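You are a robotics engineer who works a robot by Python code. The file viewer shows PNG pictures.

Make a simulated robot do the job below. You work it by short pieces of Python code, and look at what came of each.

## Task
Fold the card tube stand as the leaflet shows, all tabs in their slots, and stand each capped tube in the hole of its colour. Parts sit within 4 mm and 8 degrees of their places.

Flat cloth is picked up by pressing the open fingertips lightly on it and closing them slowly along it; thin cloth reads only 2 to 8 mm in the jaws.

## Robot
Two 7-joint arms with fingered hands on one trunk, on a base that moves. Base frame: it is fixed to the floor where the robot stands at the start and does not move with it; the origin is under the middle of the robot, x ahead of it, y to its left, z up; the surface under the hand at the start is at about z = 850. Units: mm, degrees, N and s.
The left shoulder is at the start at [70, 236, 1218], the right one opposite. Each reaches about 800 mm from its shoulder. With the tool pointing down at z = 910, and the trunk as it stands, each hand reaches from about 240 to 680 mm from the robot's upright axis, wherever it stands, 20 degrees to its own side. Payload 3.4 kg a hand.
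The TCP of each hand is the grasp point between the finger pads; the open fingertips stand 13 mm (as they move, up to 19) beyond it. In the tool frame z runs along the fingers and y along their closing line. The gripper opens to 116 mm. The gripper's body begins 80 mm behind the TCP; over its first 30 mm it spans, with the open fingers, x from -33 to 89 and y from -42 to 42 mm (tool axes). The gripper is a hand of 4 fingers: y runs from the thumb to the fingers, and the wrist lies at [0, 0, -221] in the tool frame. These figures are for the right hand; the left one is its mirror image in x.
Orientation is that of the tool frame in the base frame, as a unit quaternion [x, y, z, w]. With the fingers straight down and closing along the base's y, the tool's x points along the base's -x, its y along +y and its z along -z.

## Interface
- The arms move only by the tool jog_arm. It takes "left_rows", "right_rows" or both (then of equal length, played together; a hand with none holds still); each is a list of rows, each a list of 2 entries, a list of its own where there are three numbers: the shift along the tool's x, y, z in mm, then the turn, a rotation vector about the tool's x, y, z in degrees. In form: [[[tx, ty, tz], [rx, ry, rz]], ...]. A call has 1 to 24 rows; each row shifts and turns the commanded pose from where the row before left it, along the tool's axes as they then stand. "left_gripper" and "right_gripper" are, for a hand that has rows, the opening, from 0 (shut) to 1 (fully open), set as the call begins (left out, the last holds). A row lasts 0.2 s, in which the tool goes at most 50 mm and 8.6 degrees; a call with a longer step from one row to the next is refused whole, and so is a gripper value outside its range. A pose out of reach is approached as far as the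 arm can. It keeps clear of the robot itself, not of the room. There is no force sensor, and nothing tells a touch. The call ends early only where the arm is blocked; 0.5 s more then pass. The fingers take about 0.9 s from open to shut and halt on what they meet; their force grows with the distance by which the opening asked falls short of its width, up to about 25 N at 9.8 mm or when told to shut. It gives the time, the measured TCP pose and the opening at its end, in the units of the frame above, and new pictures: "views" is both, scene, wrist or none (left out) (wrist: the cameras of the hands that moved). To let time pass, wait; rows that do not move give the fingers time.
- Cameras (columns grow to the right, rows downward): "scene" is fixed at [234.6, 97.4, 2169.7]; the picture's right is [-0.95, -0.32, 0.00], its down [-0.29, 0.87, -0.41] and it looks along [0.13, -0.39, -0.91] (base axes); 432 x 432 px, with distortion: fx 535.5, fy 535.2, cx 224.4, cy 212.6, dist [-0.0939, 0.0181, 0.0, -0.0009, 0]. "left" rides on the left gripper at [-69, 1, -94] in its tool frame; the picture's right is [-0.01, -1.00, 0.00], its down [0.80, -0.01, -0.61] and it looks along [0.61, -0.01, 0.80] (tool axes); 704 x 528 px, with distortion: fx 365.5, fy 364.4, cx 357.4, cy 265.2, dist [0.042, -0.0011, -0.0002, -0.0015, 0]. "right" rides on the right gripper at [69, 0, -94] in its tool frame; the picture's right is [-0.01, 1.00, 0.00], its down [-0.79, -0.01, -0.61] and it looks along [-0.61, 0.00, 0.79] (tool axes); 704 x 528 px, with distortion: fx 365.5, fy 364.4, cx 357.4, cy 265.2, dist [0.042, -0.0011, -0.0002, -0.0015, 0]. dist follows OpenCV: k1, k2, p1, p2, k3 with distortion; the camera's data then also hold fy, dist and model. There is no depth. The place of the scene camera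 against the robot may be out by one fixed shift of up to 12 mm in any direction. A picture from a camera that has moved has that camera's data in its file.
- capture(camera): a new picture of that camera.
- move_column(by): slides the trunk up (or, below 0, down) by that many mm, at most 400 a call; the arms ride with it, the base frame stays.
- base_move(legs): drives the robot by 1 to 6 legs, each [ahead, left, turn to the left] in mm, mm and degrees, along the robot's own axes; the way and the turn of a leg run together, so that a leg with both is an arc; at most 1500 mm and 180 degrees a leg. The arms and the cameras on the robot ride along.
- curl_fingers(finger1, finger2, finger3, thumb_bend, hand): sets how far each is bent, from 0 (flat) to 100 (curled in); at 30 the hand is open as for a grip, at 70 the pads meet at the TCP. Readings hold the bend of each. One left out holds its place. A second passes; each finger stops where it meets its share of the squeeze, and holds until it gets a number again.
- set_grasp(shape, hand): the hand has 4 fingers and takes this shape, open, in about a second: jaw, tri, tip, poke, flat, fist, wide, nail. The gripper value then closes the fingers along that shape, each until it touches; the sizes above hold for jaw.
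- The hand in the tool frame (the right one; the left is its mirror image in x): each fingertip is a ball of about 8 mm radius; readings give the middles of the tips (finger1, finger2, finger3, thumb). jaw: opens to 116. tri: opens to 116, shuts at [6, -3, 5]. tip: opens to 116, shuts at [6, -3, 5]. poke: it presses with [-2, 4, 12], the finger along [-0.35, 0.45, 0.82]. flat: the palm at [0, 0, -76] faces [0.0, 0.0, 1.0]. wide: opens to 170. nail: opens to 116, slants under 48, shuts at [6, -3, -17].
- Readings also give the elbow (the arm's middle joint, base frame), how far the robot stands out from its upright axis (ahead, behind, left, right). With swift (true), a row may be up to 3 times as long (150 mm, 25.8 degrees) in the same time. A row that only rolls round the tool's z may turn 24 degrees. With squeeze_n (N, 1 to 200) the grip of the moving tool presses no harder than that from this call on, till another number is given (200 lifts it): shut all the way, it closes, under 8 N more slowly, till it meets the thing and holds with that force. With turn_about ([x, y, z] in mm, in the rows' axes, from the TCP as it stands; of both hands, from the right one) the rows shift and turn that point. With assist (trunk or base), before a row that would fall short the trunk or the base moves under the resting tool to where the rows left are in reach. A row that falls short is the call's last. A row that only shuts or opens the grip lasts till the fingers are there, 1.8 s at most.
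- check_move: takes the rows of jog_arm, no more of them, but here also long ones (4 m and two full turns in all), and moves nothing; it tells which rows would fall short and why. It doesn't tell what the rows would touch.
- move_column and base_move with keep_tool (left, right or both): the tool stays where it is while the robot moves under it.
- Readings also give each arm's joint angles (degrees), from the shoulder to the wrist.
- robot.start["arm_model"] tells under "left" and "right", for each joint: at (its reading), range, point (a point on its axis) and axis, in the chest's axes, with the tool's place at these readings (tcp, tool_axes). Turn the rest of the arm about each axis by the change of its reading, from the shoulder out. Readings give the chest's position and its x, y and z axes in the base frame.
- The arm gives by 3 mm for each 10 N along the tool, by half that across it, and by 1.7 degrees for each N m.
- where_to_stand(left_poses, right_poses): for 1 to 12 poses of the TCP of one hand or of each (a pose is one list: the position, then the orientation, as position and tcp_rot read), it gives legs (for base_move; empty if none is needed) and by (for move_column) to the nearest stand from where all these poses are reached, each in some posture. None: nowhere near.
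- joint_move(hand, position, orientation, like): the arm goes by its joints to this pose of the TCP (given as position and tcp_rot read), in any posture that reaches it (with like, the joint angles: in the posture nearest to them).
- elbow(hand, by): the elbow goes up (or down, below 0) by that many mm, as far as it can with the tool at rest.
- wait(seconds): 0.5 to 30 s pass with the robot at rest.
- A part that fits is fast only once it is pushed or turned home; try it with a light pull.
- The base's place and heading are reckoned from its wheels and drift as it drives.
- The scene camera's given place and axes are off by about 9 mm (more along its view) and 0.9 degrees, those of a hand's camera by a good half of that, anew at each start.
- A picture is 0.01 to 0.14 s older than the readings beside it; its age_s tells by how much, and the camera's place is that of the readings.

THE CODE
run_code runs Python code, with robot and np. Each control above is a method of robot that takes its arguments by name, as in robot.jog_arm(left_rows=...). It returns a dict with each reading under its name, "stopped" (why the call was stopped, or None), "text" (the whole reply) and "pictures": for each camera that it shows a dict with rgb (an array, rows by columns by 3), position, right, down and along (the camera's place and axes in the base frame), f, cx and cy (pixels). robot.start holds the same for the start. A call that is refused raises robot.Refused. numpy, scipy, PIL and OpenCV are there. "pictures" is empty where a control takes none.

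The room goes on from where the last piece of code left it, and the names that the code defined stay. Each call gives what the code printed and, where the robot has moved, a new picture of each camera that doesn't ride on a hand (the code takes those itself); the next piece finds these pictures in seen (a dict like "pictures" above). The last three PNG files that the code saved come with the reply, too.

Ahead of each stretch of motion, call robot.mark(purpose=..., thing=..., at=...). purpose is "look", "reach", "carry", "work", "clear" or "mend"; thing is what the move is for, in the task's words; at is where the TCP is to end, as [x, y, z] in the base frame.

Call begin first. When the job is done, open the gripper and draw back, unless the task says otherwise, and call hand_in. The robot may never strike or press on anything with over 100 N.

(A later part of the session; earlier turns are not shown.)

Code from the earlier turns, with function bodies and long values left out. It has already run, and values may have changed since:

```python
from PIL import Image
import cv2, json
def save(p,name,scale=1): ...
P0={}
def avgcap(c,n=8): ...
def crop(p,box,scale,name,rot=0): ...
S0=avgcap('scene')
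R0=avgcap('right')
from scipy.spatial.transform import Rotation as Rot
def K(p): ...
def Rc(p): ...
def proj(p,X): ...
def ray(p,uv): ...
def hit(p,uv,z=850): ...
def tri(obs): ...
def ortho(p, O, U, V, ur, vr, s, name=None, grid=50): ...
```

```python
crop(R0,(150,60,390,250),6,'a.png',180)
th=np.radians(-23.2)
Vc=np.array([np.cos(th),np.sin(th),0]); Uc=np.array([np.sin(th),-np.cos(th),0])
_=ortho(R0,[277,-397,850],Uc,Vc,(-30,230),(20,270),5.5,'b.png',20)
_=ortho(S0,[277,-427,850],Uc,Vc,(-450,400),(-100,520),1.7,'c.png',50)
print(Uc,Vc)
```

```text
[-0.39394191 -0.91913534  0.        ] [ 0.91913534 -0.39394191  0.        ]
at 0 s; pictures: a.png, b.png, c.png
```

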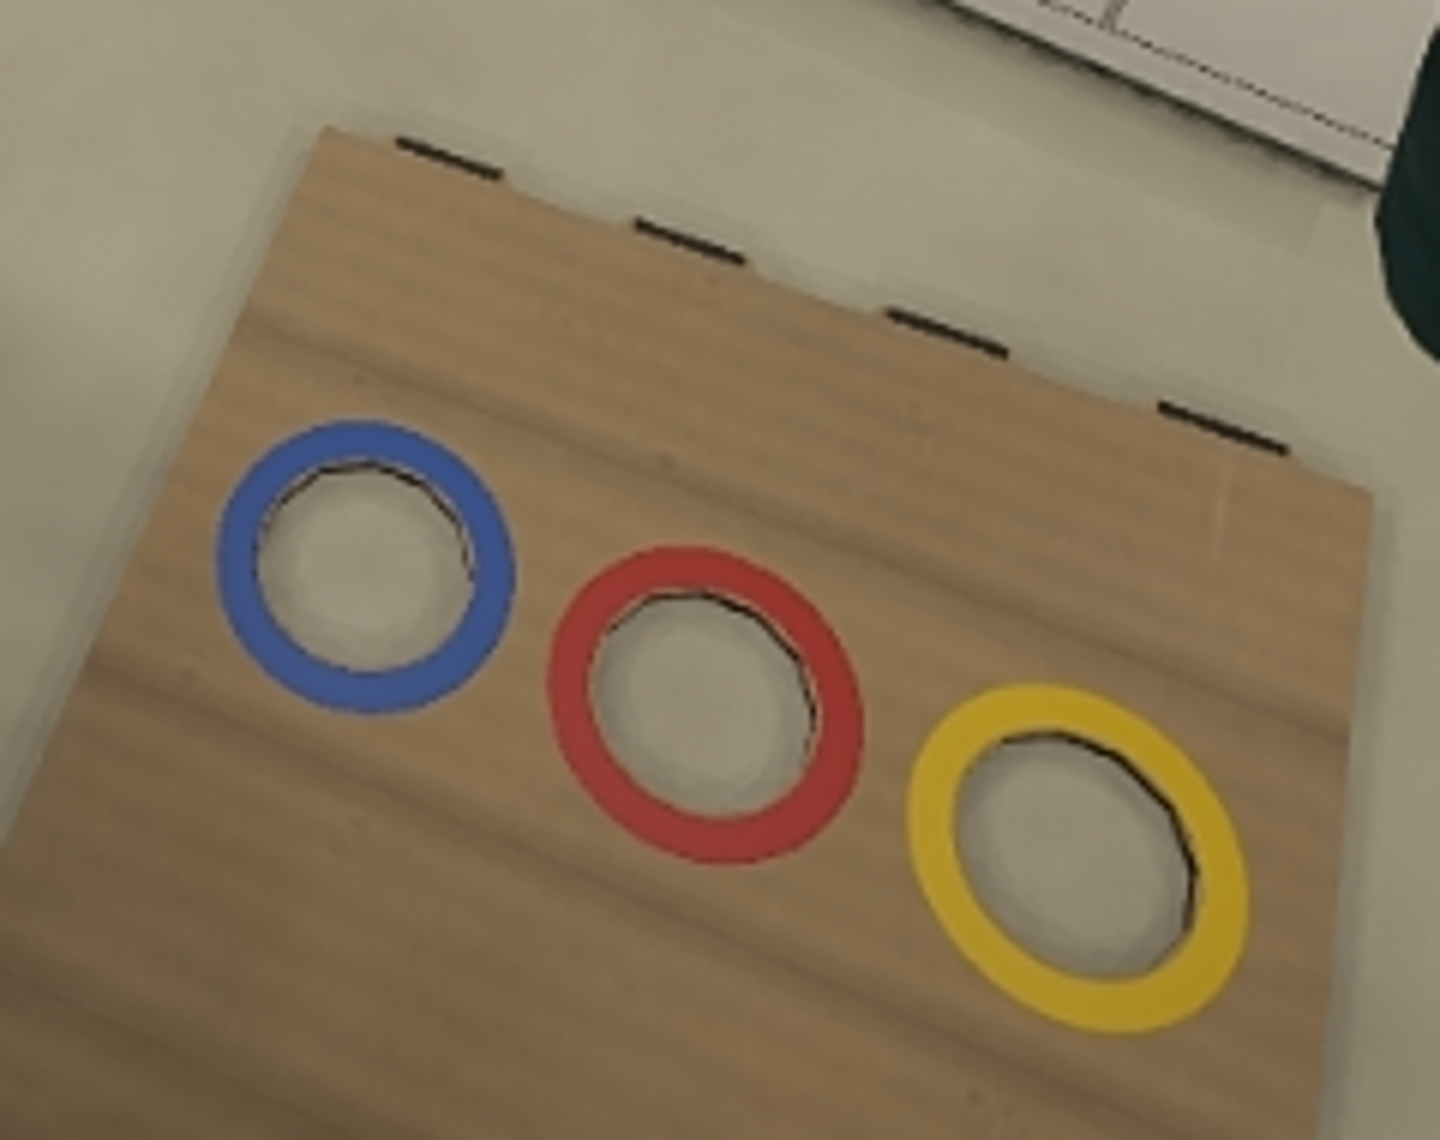

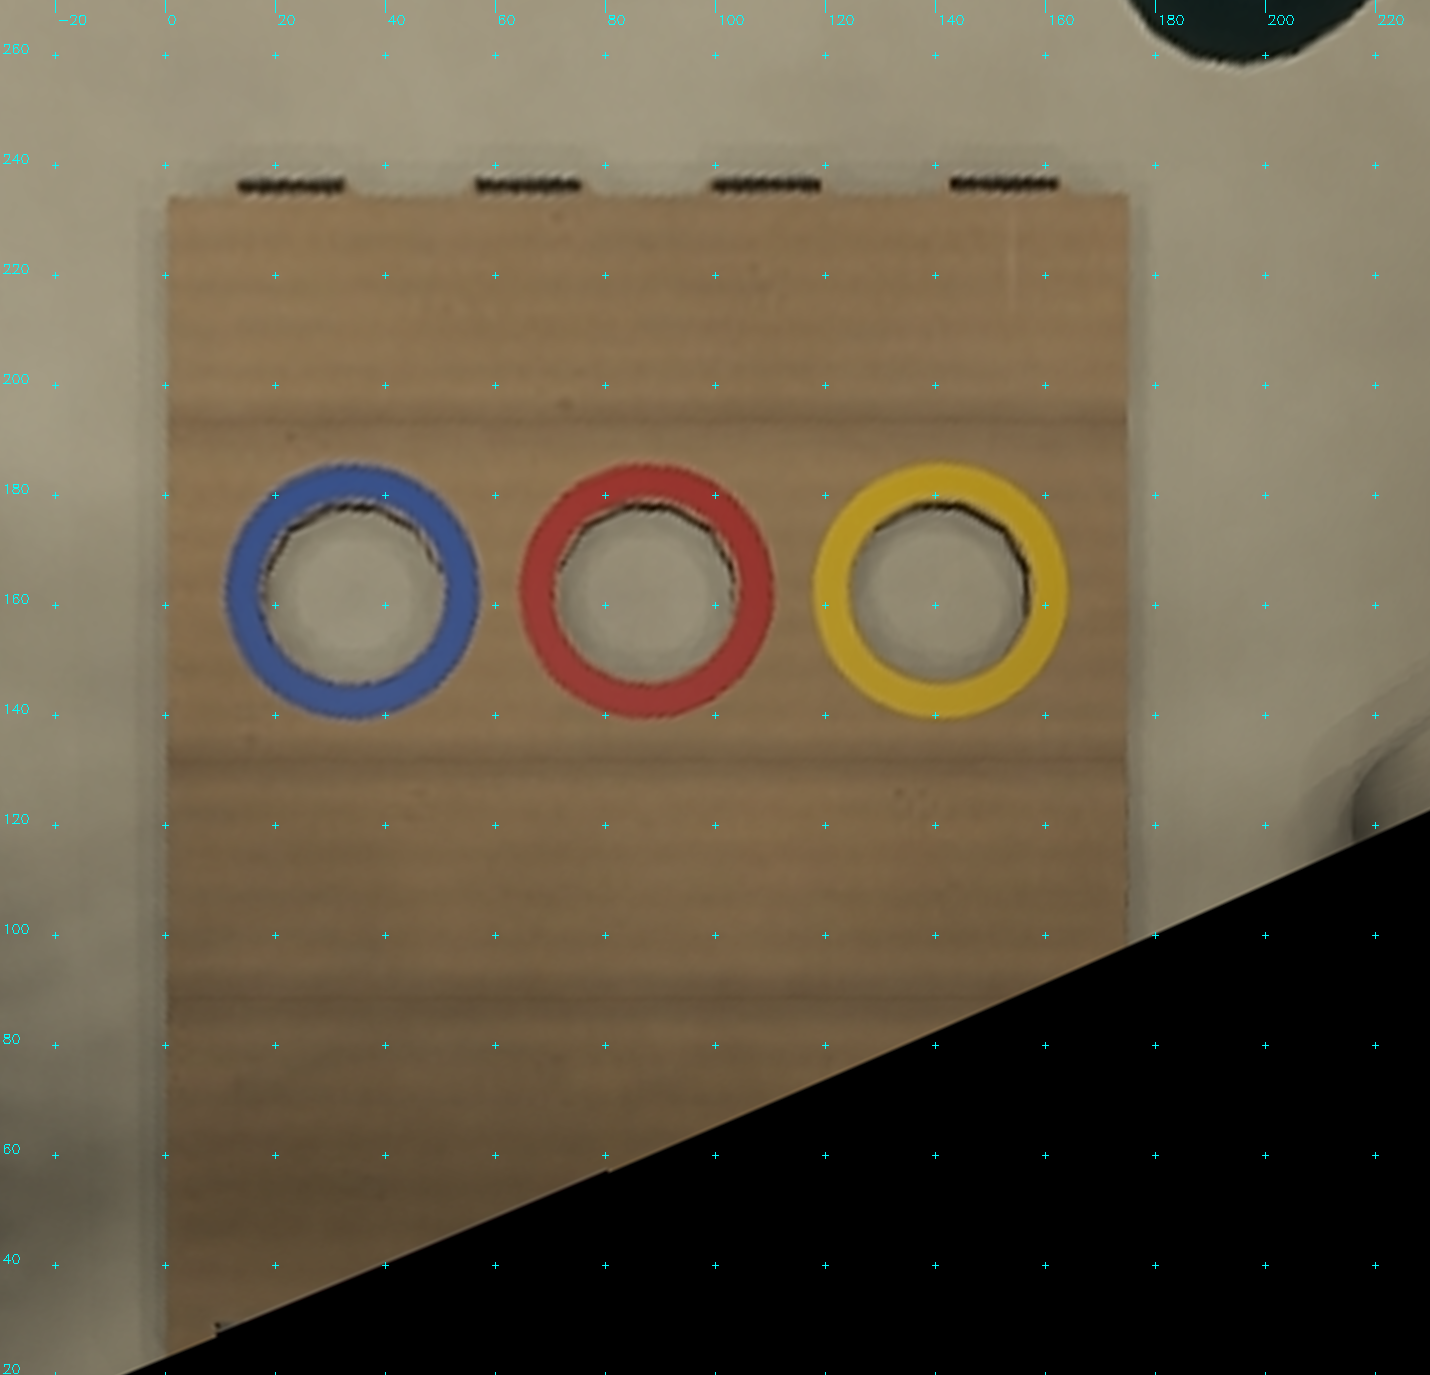

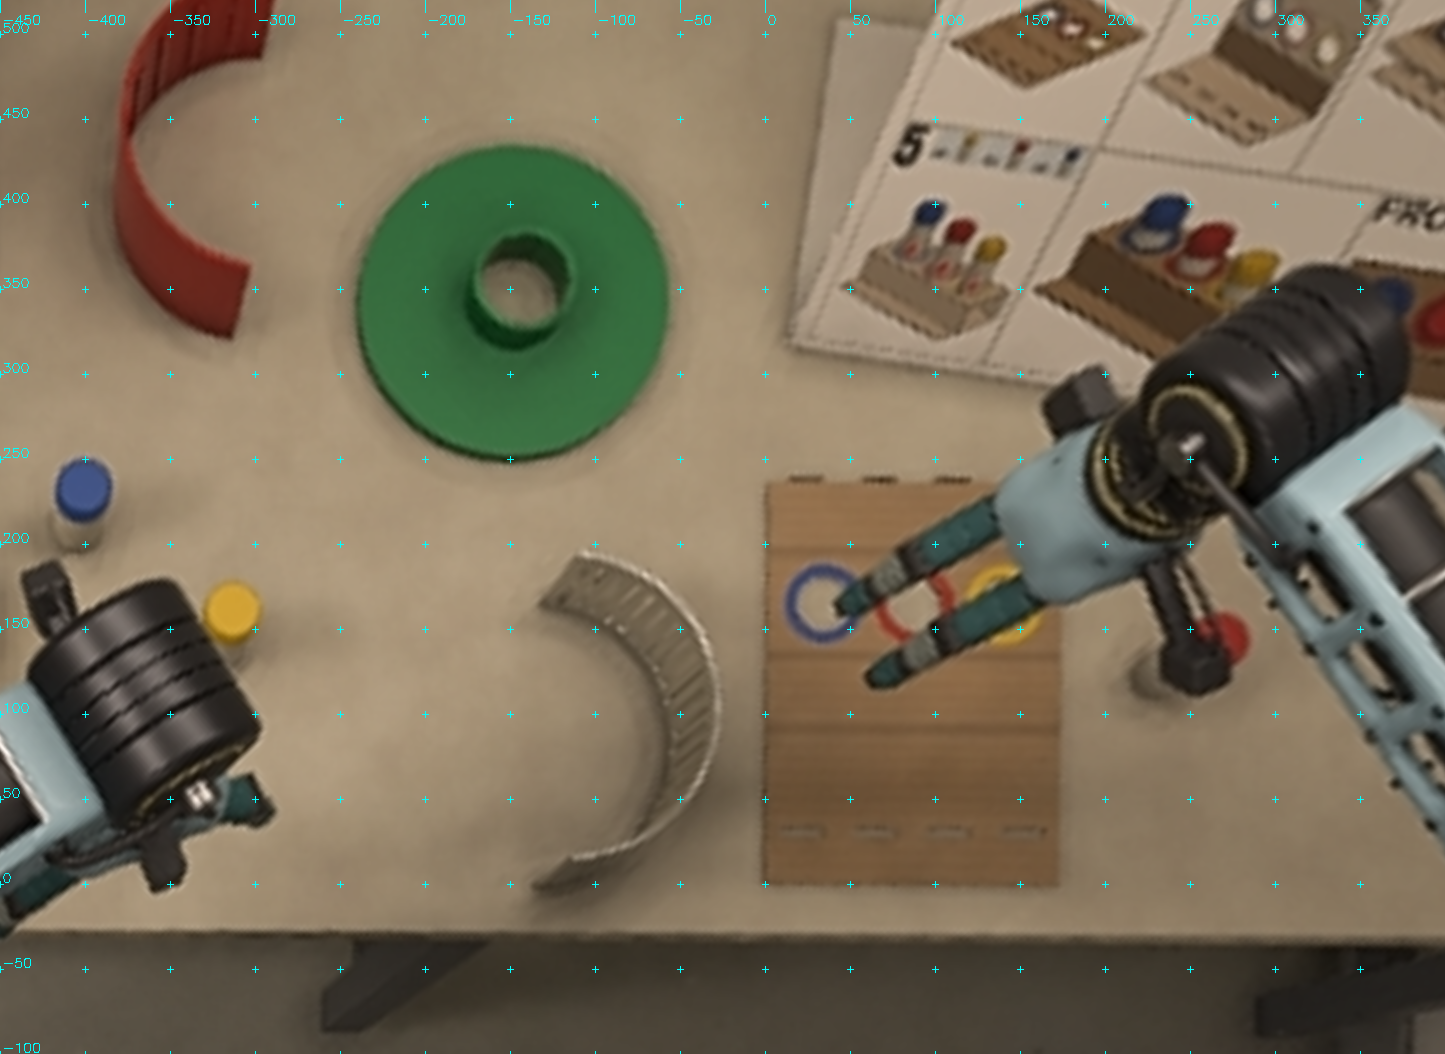

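```python
Os=np.array([277,-427,850.]); Oh=np.array([277,-397,850.])
def cf(X,O=Oh): 
    d=np.asarray(X,float)-O; return np.stack([d@Uc,d@Vc,d[...,2]],-1)
def sp(x,y): return [(x+.5)/3-.5,(y+.5)/3-.5]
for nm,px,z in [('table end a',(1050,0),850),('table end b',(1294,155),850),('leg1 foot',(695,1000),0),('leg2 foot',(1085,555),0),('back edge',(0,670),850),('back edge',(450,275),850),('leaf bl',(565,497),850),('leaf br',(898,265),850),('leaf foot',(445,368),850)]:
    print(nm,cf(hit(S0,sp(*px),z),Os).round())
for z in [1000,1050,1100,1150]:
    print(z,'leaf tl',cf(hit(S0,sp(432,220),z),Os).round())
for z in [900,910,920,930,940]:
    print(z,'caps',[cf(hit(S0,sp(*q),z),Os).round()[0,:2] for q in [(304,878),(437,859),(880,434)]],'fence',cf(hit(S0,sp(572,672),z),Os).round())
print('fence foot',cf(hit(S0,sp(578,711),850),Os).round())
print(cf(np.array([0,0,0.])))
crop(S0,(85,270,165,320),14,'a.png')
crop(S0,(300,0,432,200),6,'b.png')
```

```text
table end a [[842. 352.   0.]]
table end b [[838.  27.   0.]]
leg1 foot [[-122.   22. -850.]]
leg2 foot [[ 779.   23. -850.]]
back edge [[-454.  581.    0.]]
back edge [[125. 582.   0.]]
leaf bl [[ 16. 319.   0.]]
leaf br [[435. 252.   0.]]
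leaf foot [[ 43. 506.   0.]]
1000 leaf tl [[ 91. 544. 150.]]
1050 leaf tl [[ 67. 510. 200.]]
1100 leaf tl [[ 43. 476. 250.]]
1150 leaf tl [[ 19. 443. 300.]]
900 caps [array([-403.,  215.]), array([-318.,  145.]), array([239., 127.])] fence [[-123.  176.   50.]]
910 caps [array([-403.,  211.]), array([-320.,  142.]), array([233., 124.])] fence [[-126.  172.   60.]]
920 caps [array([-404.,  207.]), array([-321.,  139.]), array([227., 121.])] fence [[-129.  169.   70.]]
930 caps [array([-404.,  204.]), array([-322.,  136.]), array([222., 118.])] fence [[-132.  166.   80.]]
940 caps [array([-405.,  200.]), array([-323.,  133.]), array([216., 115.])] fence [[-134.  163.   90.]]
fence foot [[-134.  163.    0.]]
[-255.77482073 -410.99542708 -850.        ]
at 0 s; pictures: a.png, b.png
```

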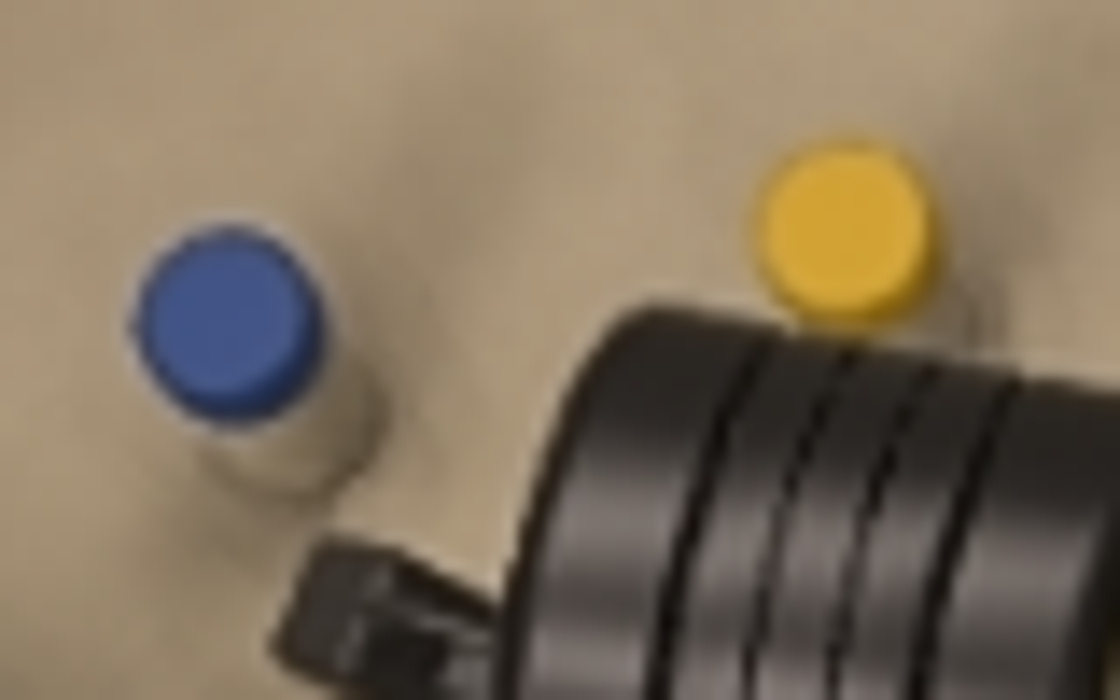

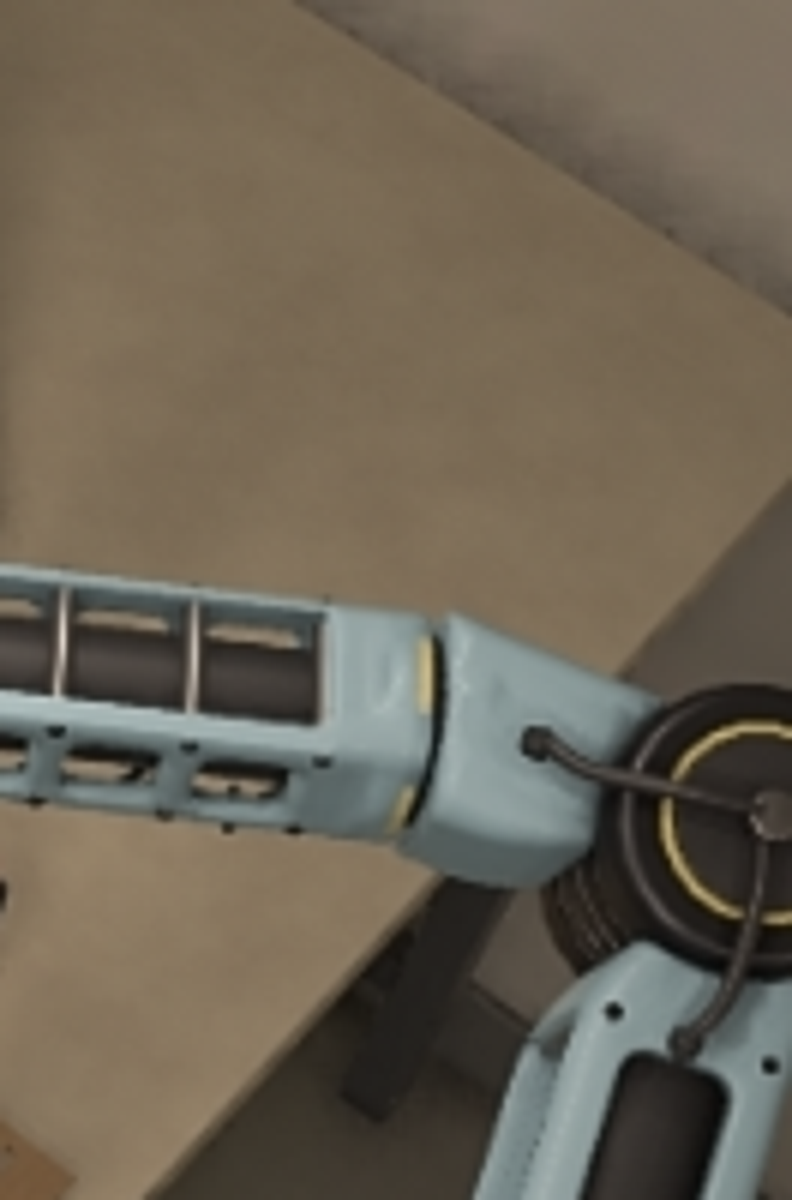

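```python
from scipy.optimize import least_squares
AM=robot.start['arm_model']
def fk(side,q,pts=False):
    m=AM[side]; R=np.eye(3); t=np.zeros(3); P=[]
    for i in range(7):
        a=np.array(m['axis'][i]); a=a/np.linalg.norm(a); p=np.array(m['point'][i])
        P.append(R@p+t)
        Ri=Rot.from_rotvec(a*np.radians(q[i]-m['at'][i])).as_matrix()
        t=t+R@(p-Ri@p); R=R@Ri
    T=R@np.array(m['tcp'])+t; A=R@np.array(m['tool_axes']).T
    return (T,A,np.array(P)) if pts else (T,A)
def ik(side,p,R,q0,margin=4):
    rg=np.array(AM[side]['range']); lo=rg[:,0]+margin; hi=rg[:,1]-margin
    q0=np.clip(q0,lo+.01,hi-.01)
    def f(q):
        T,A=fk(side,q); return np.r_[T-p,200*Rot.from_matrix(A@R.T).as_rotvec(),0.01*(q-q0)]
    s=least_squares(f,q0,bounds=(lo,hi),max_nfev=60)
    return s.x,np.linalg.norm(s.fun[:6])
for s in ['left','right']:
    T,A,P=fk(s,AM[s]['at'],True); print(s,np.linalg.norm(P[3]-P[1]),np.linalg.norm(P[5]-P[3]),np.linalg.norm(T-P[5]))
def frame(z,y):
    z=np.array(z,float);z/=np.linalg.norm(z);y=np.array(y,float);y-=z*(y@z);y/=np.linalg.norm(y)
    return np.c_[np.cross(y,z),y,z]
# card frame (u,v,w) -> chest frame for a robot at (ub,vb) facing +v
Mcc=np.array([[0,1,0],[-1,0,0],[0,0,1.]])
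def test(side,seq,ub,vb,zc=1219):
    q=np.array(AM[side]['at']); out=[]
    for nm,p,R in seq:
        pc=Mcc@(np.array(p,float)-[ub,vb,zc-850]); q,e=ik(side,pc,Mcc@R,q)
        out.append('%s e=%.0f %s'%(nm,e,q.round().astype(int).tolist()))
    return out
def pit(a,ysign=1): # a: degrees from straight down towards pointing +v
    a=np.radians(a); return frame([0,np.sin(a),-np.cos(a)],ysign*np.array([0,np.cos(a),np.sin(a)]))
for ub,vb in [(60,-340),(20,-340),(60,-380)]:
  for ys in [1,-1]:
    print('---',ub,vb,ys)
    L=[('nail',(87,235,0),pit(-10,ys)),('up',(87,89,135),pit(0,ys)),('45',(87,20,110),pit(45,ys)),('hor',(87,-5,44),pit(90,ys)),('hor+',(87,0,40),pit(115,ys)),('strad',(87,58,20),pit(0,ys)),('blue',(-404,207,55),pit(0,ys)),('yh',(141,58,60),pit(0,ys))]
    print('\n'.join(test('left',L,ub,vb)))
```

```text
left 275.0091089400495 304.95345546492825 221.40200992764272
right 275.0578302830152 304.8967202185029 221.40167117707128
--- 60 -340 1
nail e=31 [74, -19, -86, 12, -98, 79, -149]
up e=0 [81, 11, -83, 90, -98, 95, -102]
45 e=0 [81, 6, -106, 126, -146, 105, -61]
hor e=67 [85, -19, -142, 112, -160, 111, -29]
hor+ e=142 [87, -19, -143, 109, -160, 111, -29]
strad e=0 [83, 10, -105, 92, -98, 74, -96]
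blue e=21 [85, 58, -101, 65, -90, 74, -168]
yh e=0 [84, 1, -99, 84, -95, 80, -96]
--- 60 -340 -1
nail e=31 [74, -19, -86, 12, -98, 79, 31]
up e=0 [81, 11, -83, 90, -98, 95, 78]
45 e=0 [82, 6, -106, 126, -145, 105, 120]
hor e=67 [85, -19, -142, 112, -160, 111, 151]
hor+ e=142 [87, -19, -143, 109, -160, 111, 151]
strad e=0 [81, 11, -104, 92, -99, 75, 84]
blue e=0 [82, 54, -96, 55, -87, 77, 1]
yh e=0 [82, 1, -97, 84, -97, 82, 84]
--- 20 -340 1
nail e=44 [74, -19, -90, 17, -95, 76, -144]
up e=0 [86, 3, -88, 82, -94, 92, -101]
45 e=0 [86, -3, -107, 117, -139, 102, -57]
hor e=72 [82, -19, -136, 109, -160, 111, -36]
hor+ e=147 [86, -19, -139, 107, -160, 111, -33]
strad e=0 [75, 3, -97, 84, -104, 81, -97]
blue e=6 [83, 55, -96, 66, -90, 77, -168]
yh e=0 [81, -8, -97, 74, -97, 83, -97]
--- 20 -340 -1
nail e=44 [74, -19, -90, 17, -95, 76, 36]
up e=0 [86, 3, -88, 82, -94, 92, 79]
45 e=0 [86, -3, -108, 117, -139, 102, 123]
hor e=72 [82, -19, -136, 109, -160, 111, 144]
hor+ e=147 [86, -19, -139, 107, -160, 111, 147]
strad e=0 [73, 4, -95, 84, -106, 83, 82]
blue e=0 [77, 54, -86, 63, -94, 81, 9]
yh e=0 [75, -7, -90, 74, -105, 88, 82]
--- 60 -380 1
nail e=55 [75, -18, -92, 11, -91, 74, -151]
up e=0 [90, 8, -92, 79, -89, 88, -109]
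45 e=0 [92, 6, -111, 121, -139, 93, -58]
hor e=48 [85, -19, -143, 107, -160, 111, -29]
hor+ e=126 [86, -19, -143, 102, -160, 111, -30]
strad e=0 [75, 9, -95, 82, -104, 81, -105]
blue e=34 [85, 50, -101, 56, -90, 72, -168]
yh e=0 [85, -2, -100, 74, -92, 79, -104]
--- 60 -380 -1
nail e=55 [74, -18, -88, 11, -96, 74, 29]
up e=0 [86, 8, -87, 79, -95, 92, 71]
45 e=0 [88, 8, -109, 121, -141, 96, 119]
hor e=48 [85, -19, -143, 107, -160, 111, 151]
hor+ e=126 [86, -19, -143, 102, -160, 111, 150]
strad e=0 [75, 9, -95, 82, -104, 81, 75]
blue e=0 [78, 38, -85, 28, -93, 81, -10]
yh e=0 [76, -1, -89, 74, -104, 87, 75]
at 0 s; pictures: none, as the robot has not moved
```

```python
def show(r,keys=None):
    print({k:v for k,v in r.items() if k not in('pictures','text','chest axes') and (keys is None or any(s in k for s in keys))})
robot.mark(purpose='reach',thing='card tube stand (base panel, to hold it down)',at=[268,-572,865])
r=robot.set_grasp(shape='poke',hand='right'); show(r,['right','stop'])
robot.mark(purpose='reach',thing='card tube stand (tab edge)',at=[460,-570,850])
r=robot.set_grasp(shape='nail',hand='left'); show(r,['left','stop'])
pl=robot.capture(camera='left')['pictures']['left']; pr=robot.capture(camera='right')['pictures']['right']; ps=avgcap('scene',4)
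save(pl,'a.png',2); save(pr,'b.png',2); crop(ps,(215,85,315,210),10,'c.png')
```

```text
{'stopped': None, 'right_position': [357.2, -465.6, 1090.4], 'right_tcp_rot': [0.001, 1.0, 0.001, 0.0], 'right_opening': 0.0, 'right_shape': 'poke', 'right_bend': [73.0, 73.0, 73.0, 19.0], 'right_fingertips': [[19.4, 12.1, -18.2], [-19.2, 12.1, -16.7], [-19.0, -12.1, -17.3], [3.1, 4.2, 5.9]], 'right_joint angles': [31.6, 108.9, -25.3, 110.7, -72.3, 91.3, 101.8], 'right_elbow': [52.7, -500.7, 1296.5]}
{'stopped': None, 'left_position': [410.2, -29.6, 1109.3], 'left_tcp_rot': [0.0, 1.0, 0.001, 0.0], 'left_opening': 115.7, 'left_shape': 'nail', 'left_bend': [30.0, 30.0, 30.0, 30.0], 'left_fingertips': [[-18.1, 65.5, 5.7], [18.9, 65.2, 5.2], [18.3, -66.2, 5.6], [-19.0, -65.7, 4.6]], 'left_joint angles': [99.1, 11.3, -79.9, 91.8, -80.6, 101.4, -7.8], 'left_elbow': [340.6, 261.4, 1261.1], 'trunk travel left (down, up)': [-725.0, 215.0]}
scene std 0.6175469387568332
at 2 s; pictures: scene, a.png, b.png, c.png
```

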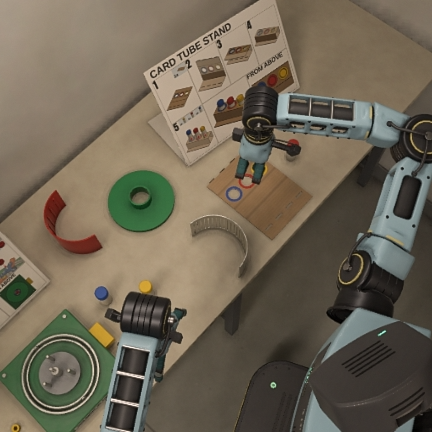

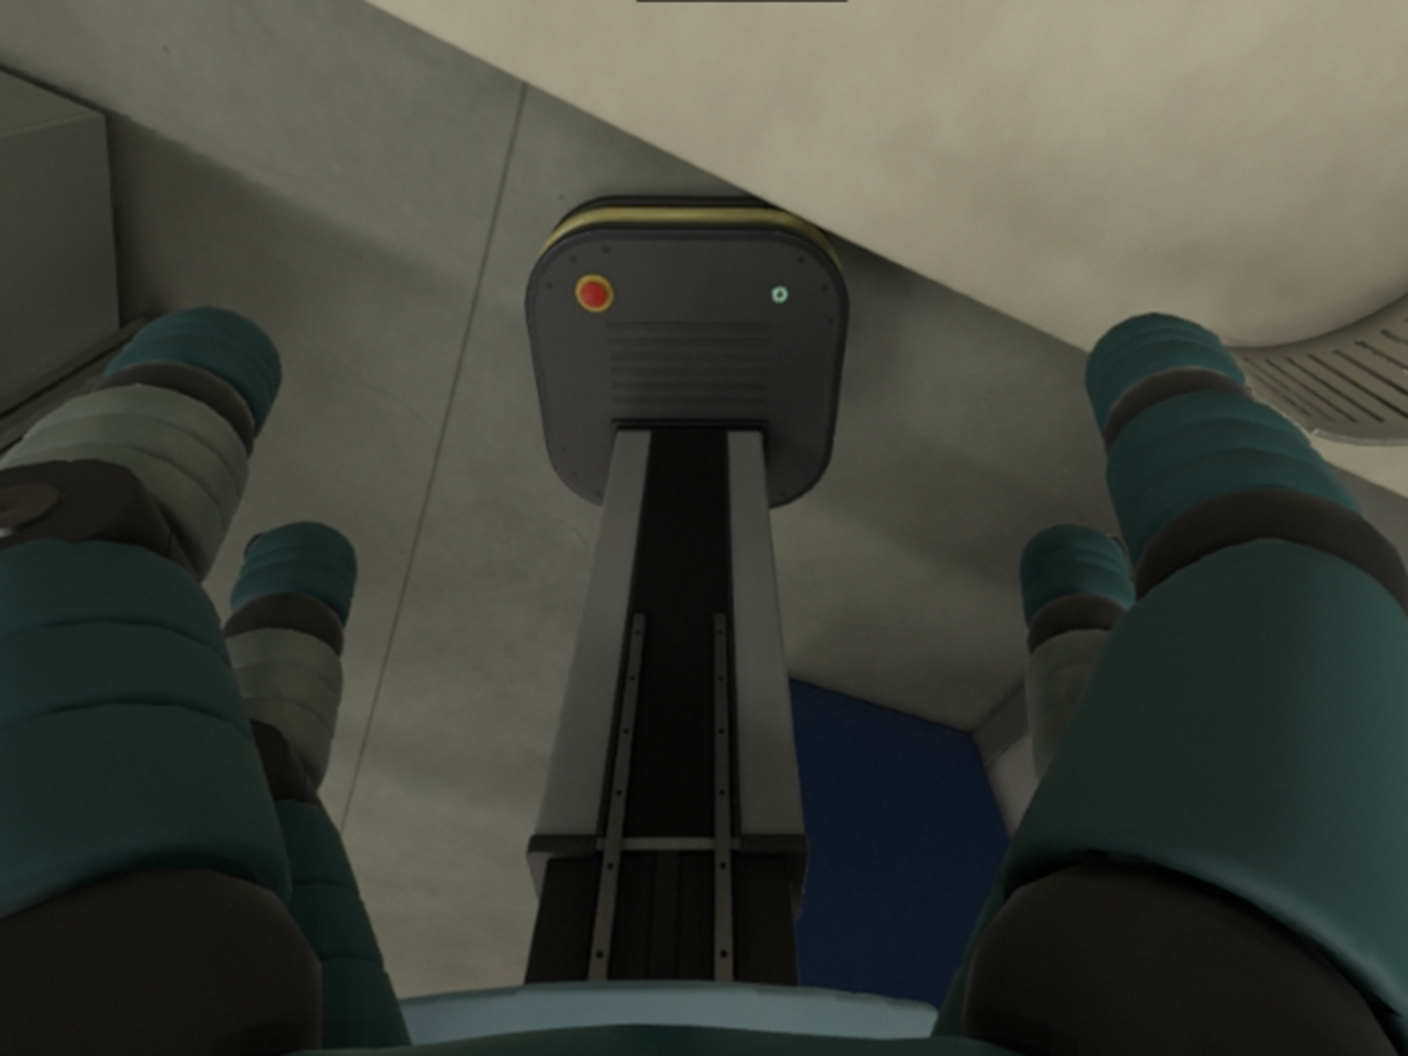

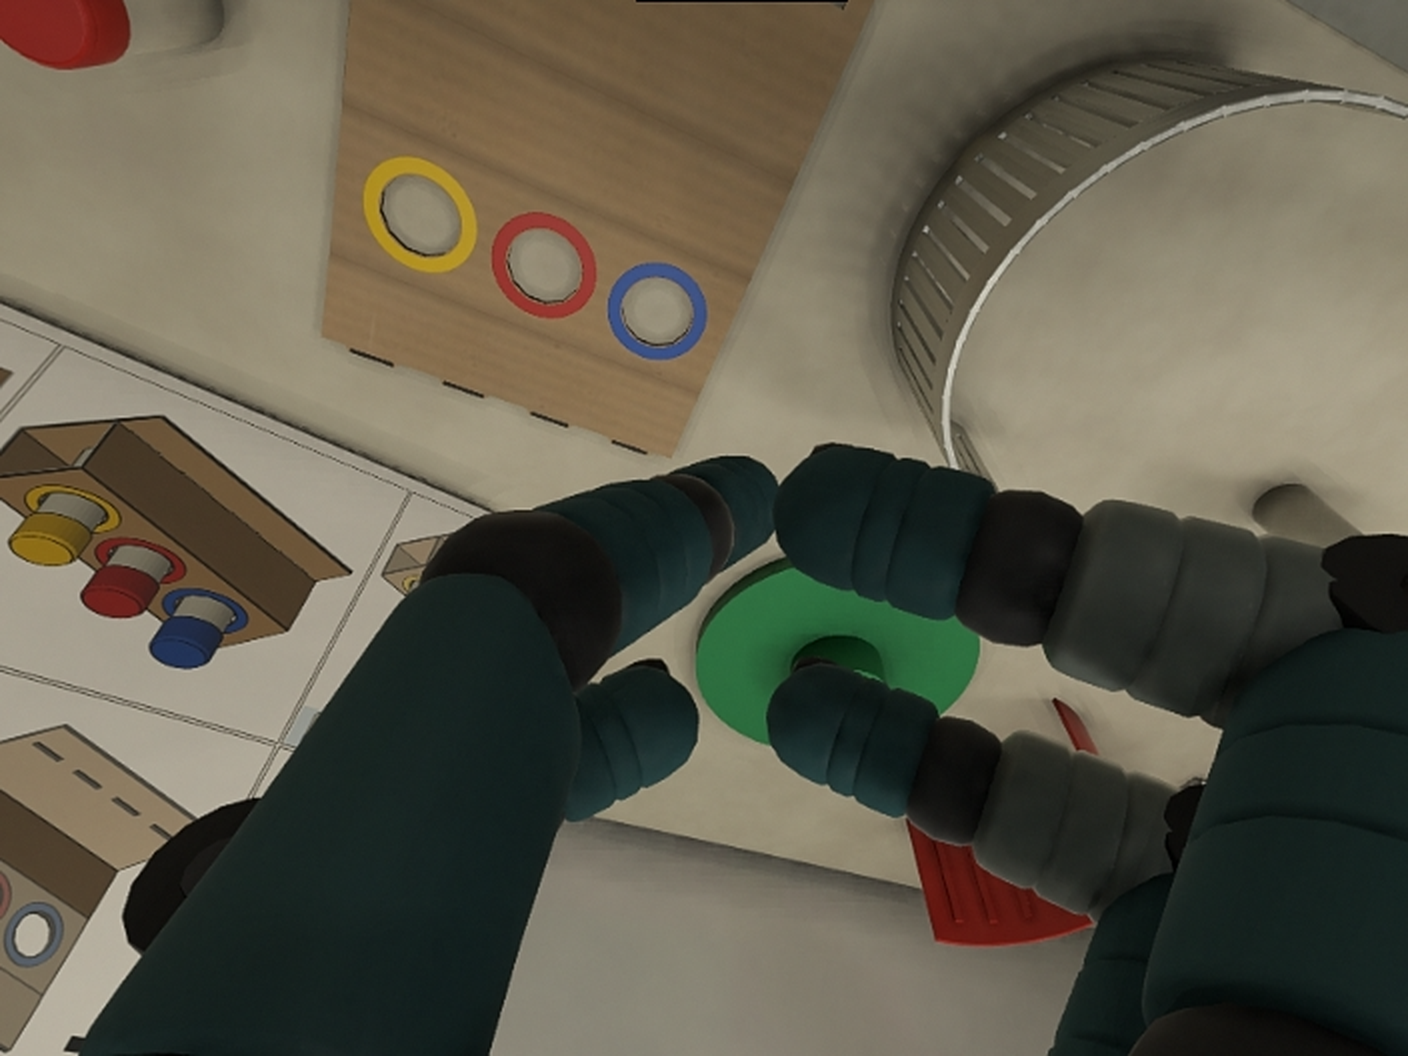

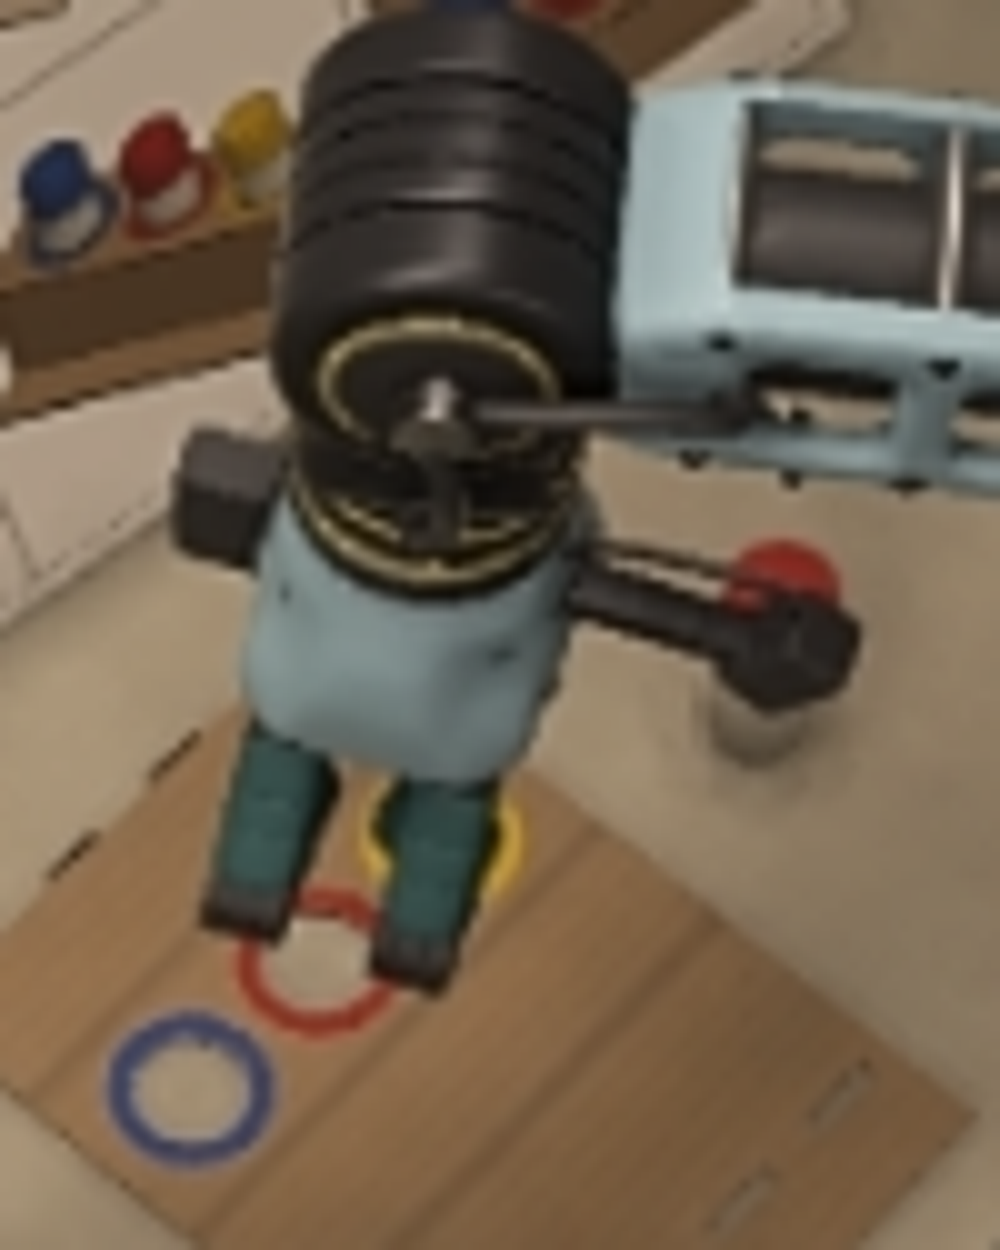

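```python
from scipy.spatial.transform import Slerp
def pose_of(r,s): return np.array(r[s+'_position'],float),Rot.from_quat(r[s+'_tcp_rot']).as_matrix()
CMD={s:pose_of(robot.start,s) for s in ['left','right']}
def rows_from(start,poses):
    p,R=start; rows=[]
    for p2,R2 in poses:
        rows.append([(R.T@(np.array(p2)-p)).tolist(),np.degrees(Rot.from_matrix(R.T@R2).as_rotvec()).tolist()]); p,R=np.array(p2,float),R2
    return rows
def emu(p,R,ub,vb): return Mcc@(np.array(p,float)-[ub,vb,0])+[0,0,850],Mcc@R
for ub,vb in [(120,-360),(180,-360),(180,-400),(230,-380)]:
    ys=-1
    L=[((87,200,200),pit(0,ys)),((87,225,0),pit(-6,ys)),((87,190,100),pit(0,ys)),((87,89,135),pit(0,ys)),((87,50,125),pit(30,ys)),((87,20,100),pit(60,ys)),((87,5,75),pit(75,ys)),((87,0,55),pit(90,ys)),((87,40,90),pit(30,ys)),((87,58,20),pit(0,ys))]
    rows=rows_from(CMD['left'],[emu(p,R,ub,vb) for p,R in L])
    try:
        c=robot.check_move(left_rows=rows); print(ub,vb,c['text'])
    except robot.Refused as e: print('ref',e)
```

```text
120 -360 left hand would fall short: row 2, 8, 9 (row 2: the arm is stretched; short by 29.0 mm and 1.0 degrees; another posture of the arm reaches the last pose; with assist the robot looks for a place from which the rows are in reach)
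left fingertips at the last pose, as now bent (base frame): [[351.0, 52.0, 865.0], [351.0, 14.0, 865.0], [483.0, 14.0, 865.0], [483.0, 52.0, 865.0]]
180 -360 left hand would fall short: row 7, 8, 9 (row 7: joint 3, 5, 6 at its end (1 is at the shoulder); short by 10.0 mm and 5.0 degrees; another posture of the arm reaches the last pose; with assist the robot looks for a place from which the rows are in reach)
left fingertips at the last pose, as now bent (base frame): [[351.0, 112.0, 865.0], [351.0, 74.0, 865.0], [483.0, 74.0, 865.0], [483.0, 112.0, 865.0]]
180 -400 left hand would fall short: row 2, 3, 7, 8, 9 (row 2: the arm is stretched; short by 79.0 mm and 2.0 degrees; another posture of the arm reaches the last pose; with assist the robot looks for a place from which the rows are in reach)
left fingertips at the last pose, as now bent (base frame): [[391.0, 112.0, 865.0], [391.0, 74.0, 865.0], [523.0, 74.0, 865.0], [523.0, 112.0, 865.0]]
230 -380 left hand would fall short: row 2, 6, 7, 8, 9 (row 2: the arm is stretched; short by 8.0 mm and 0.0 degrees; another posture of the arm reaches the last pose; with assist the robot looks for a place from which the rows are in reach)
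left fingertips at the last pose, as now bent (base frame): [[371.0, 162.0, 865.0], [371.0, 124.0, 865.0], [503.0, 124.0, 865.0], [503.0, 162.0, 865.0]]
at 2 s; pictures: scene
```

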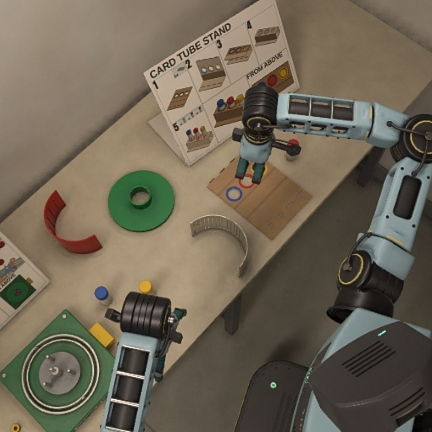

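```python
def Ru(a): return Rot.from_rotvec([np.radians(a),0,0]).as_matrix()
def Rv(a): return Rot.from_rotvec([0,np.radians(a),0]).as_matrix()
def Rw(a): return Rot.from_rotvec([0,0,np.radians(a)]).as_matrix()
def pb(a,b,ys=-1): return Ru(a)@Rv(-b)@pit(0,ys)
print(pb(0,40)[:,2],pb(90,40)[:,2])
for ub,vb in [(80,-330),(120,-340),(160,-350)]:
  for b in [25,40]:
    ys=-1
    L=[((87,180,170),pit(0,ys)),((87,225,0),pit(-6,ys)),((87,190,100),pit(0,ys)),((87,89,135),pb(0,b)),((87,50,125),pb(30,b)),((87,20,100),pb(60,b)),((87,5,75),pb(75,b)),((87,0,55),pb(90,b)),((87,0,50),pb(105,b)),((87,40,90),pb(30,b/3)),((87,58,20),pit(0,ys))]
    rows=rows_from(CMD['left'],[emu(p,R,ub,vb) for p,R in L])
    c=robot.check_move(left_rows=rows); print(ub,vb,b,c['text'].split('\n')[0])
  for yaw in [0,180]:
    Rr=Rw(yaw)@frame([0,0,-1],[-1,0,0])
    rows=rows_from(CMD['right'],[emu((261,45,150),Rr,ub,vb),emu((261,45,0),Rr,ub,vb)])
    c=robot.check_move(right_rows=rows); print('  R',yaw,Rr[:,0].round(),c['text'].split('\n')[0])
```

```text
[ 0.64278761  0.         -0.76604444] [ 6.42787610e-01  7.66044443e-01 -1.70096036e-16]
80 -330 25 left hand would fall short: row 2, 6, 7, 8, 9, 10 (row 2: the arm is stretched; short by 5.0 mm and 0.0 degrees; another posture of the arm reaches the last pose; with assist the robot looks for a place from which the rows are in reach)
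80 -330 40 left hand would fall short: row 2, 10, 11 (row 2: the arm is stretched; short by 5.0 mm and 0.0 degrees; another posture of the arm reaches the last pose; with assist the robot looks for a place from which the rows are in reach)
  R 0 [ 0. -1.  0.] every row is in reach
  R 180 [0. 1. 0.] right hand would fall short: row 1, 2 (row 1: joint 2, 7 at its end (1 is at the shoulder); short by 183.0 mm and 109.0 degrees; another posture of the arm reaches the last pose; with assist the robot looks for a place from which the rows are in reach)
120 -340 25 left hand would fall short: row 6, 7, 8, 9, 10 (row 6: joint 4 at its end (1 is at the shoulder); short by 29.0 mm and 22.0 degrees; another posture of the arm reaches the last pose; with assist the robot looks for a place from which the rows are in reach)
120 -340 40 left hand would fall short: row 10, 11 (row 10: the arm would meet the robot's body; short by 28.0 mm and 40.0 degrees; another posture of the arm reaches the last pose; with assist the robot looks for a place from which the rows are in reach)
  R 0 [ 0. -1.  0.] right hand would fall short: row 2 (row 2: the arm would meet the other arm; short by 77.0 mm and 0.0 degrees; another posture of the arm reaches the last pose; with assist the robot looks for a place from which the rows are in reach)
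  R 180 [0. 1. 0.] right hand would fall short: row 1, 2 (row 1: joint 2, 7 at its end (1 is at the shoulder); short by 211.0 mm and 112.0 degrees; another posture of the arm reaches the last pose; with assist the robot looks for a place from which the rows are in reach)
160 -350 25 left hand would fall short: row 6, 7, 8, 9, 10 (row 6: joint 4 at its end (1 is at the shoulder); short by 33.0 mm and 26.0 degrees; another posture of the arm reaches the last pose; with assist the robot looks for a place from which the rows are in reach)
160 -350 40 left hand would fall short: row 10, 11 (row 10: the arm would meet the robot's body; short by 23.0 mm and 33.0 degrees; another posture of the arm reaches the last pose; with assist the robot looks for a place from which the rows are in reach)
  R 0 [ 0. -1.  0.] right hand would fall short: row 1, 2 (row 1: the arm would meet the other arm; short by 14.0 mm and 0.0 degrees; the last pose is in reach with the trunk moved by 50.0 mm; with assist the robot looks for a place from which the rows are in reach)
  R 180 [0. 1. 0.] right hand would fall short: row 1, 2 (row 1: joint 2, 7 at its end (1 is at the shoulder); short by 240.0 mm and 114.0 degrees; the last pose is in reach with the trunk moved by 50.0 mm; with assist the robot looks for a place from which the rows are in reach)
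at 2 s; pictures: scene
```

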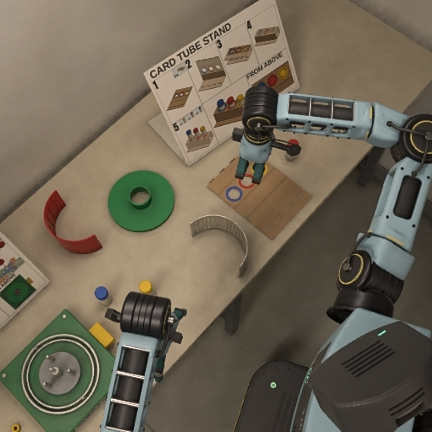

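```python
def leg_to(cur,tgt):
    h=np.radians(cur[2]); d=np.array(tgt[:2])-np.array(cur[:2])
    d=np.array([[np.cos(h),np.sin(h)],[-np.sin(h),np.cos(h)]])@d
    w=np.radians(tgt[2]-cur[2])
    if abs(w)>1e-4:
        A=np.array([[np.sin(w),-(1-np.cos(w))],[1-np.cos(w),np.sin(w)]])/w; d=np.linalg.solve(A,d)
    return [float(d[0]),float(d[1]),float(np.degrees(w))]
T=Oh+85*Uc-335*Vc
leg=leg_to([2.7,1.3,0.1],[T[0],T[1],-23.2]); print(T,leg)
robot.mark(purpose='reach',thing='card tube stand',at=[303,-526,1109])
r=robot.base_move(legs=[leg]); show(r)
for s in ['left','right']: CMD[s]=pose_of(r,s); print(s,cf(CMD[s][0]))
L1=robot.capture(camera='left')['pictures']['left']; R1=robot.capture(camera='right')['pictures']['right']; S1=avgcap('scene',4)
save(L1,'a.png',2); save(R1,'b.png',2); save(S1,'c.png',3)
```

```text
[ -64.39540097 -343.15596412  850.        ] [3.2536384324591103, -353.34461295287457, -23.3]
{'stopped': None, 'time_s': 5.5, 'left_position': [297.2, -538.0, 1109.3], 'left_tcp_rot': [0.197, 0.98, 0.002, -0.001], 'left_opening': 115.7, 'left_shape': 'nail', 'left_bend': [30.0, 30.0, 30.0, 30.0], 'left_fingertips': [[-18.1, 65.5, 5.7], [18.9, 65.2, 5.2], [18.3, -66.2, 5.6], [-19.0, -65.7, 4.6]], 'left_joint angles': [99.1, 11.3, -79.9, 91.7, -80.6, 101.5, -7.8], 'left_elbow': [342.5, -242.3, 1265.4], 'right_position': [78.7, -918.9, 1090.1], 'right_tcp_rot': [0.198, 0.98, 0.001, 0.0], 'right_opening': 0.0, 'right_shape': 'poke', 'right_bend': [73.0, 73.0, 73.0, 24.0], 'right_fingertips': [[19.0, 13.4, -20.5], [-19.8, 13.0, -21.5], [-18.8, -13.1, -21.2], [1.1, 1.2, 6.7]], 'right_joint angles': [31.6, 108.9, -25.4, 110.7, -72.3, 91.3, 101.8], 'right_elbow': [-213.4, -833.5, 1301.0], 'trunk travel left (down, up)': [-725.0, 215.0], 'robot x, y, heading': [-66.4,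 -352.4, -22.6], 'stands out': [506.0, 263.0, 318.0, 567.0], 'chest position': [-68.5, -354.7, 1218.4]}
left [121.64045626  74.11234311 259.3       ]
right [557.81541423  23.33374484 240.1       ]
scene std 0.6176810520917018
at 6 s; pictures: scene, a.png, b.png, c.png
```

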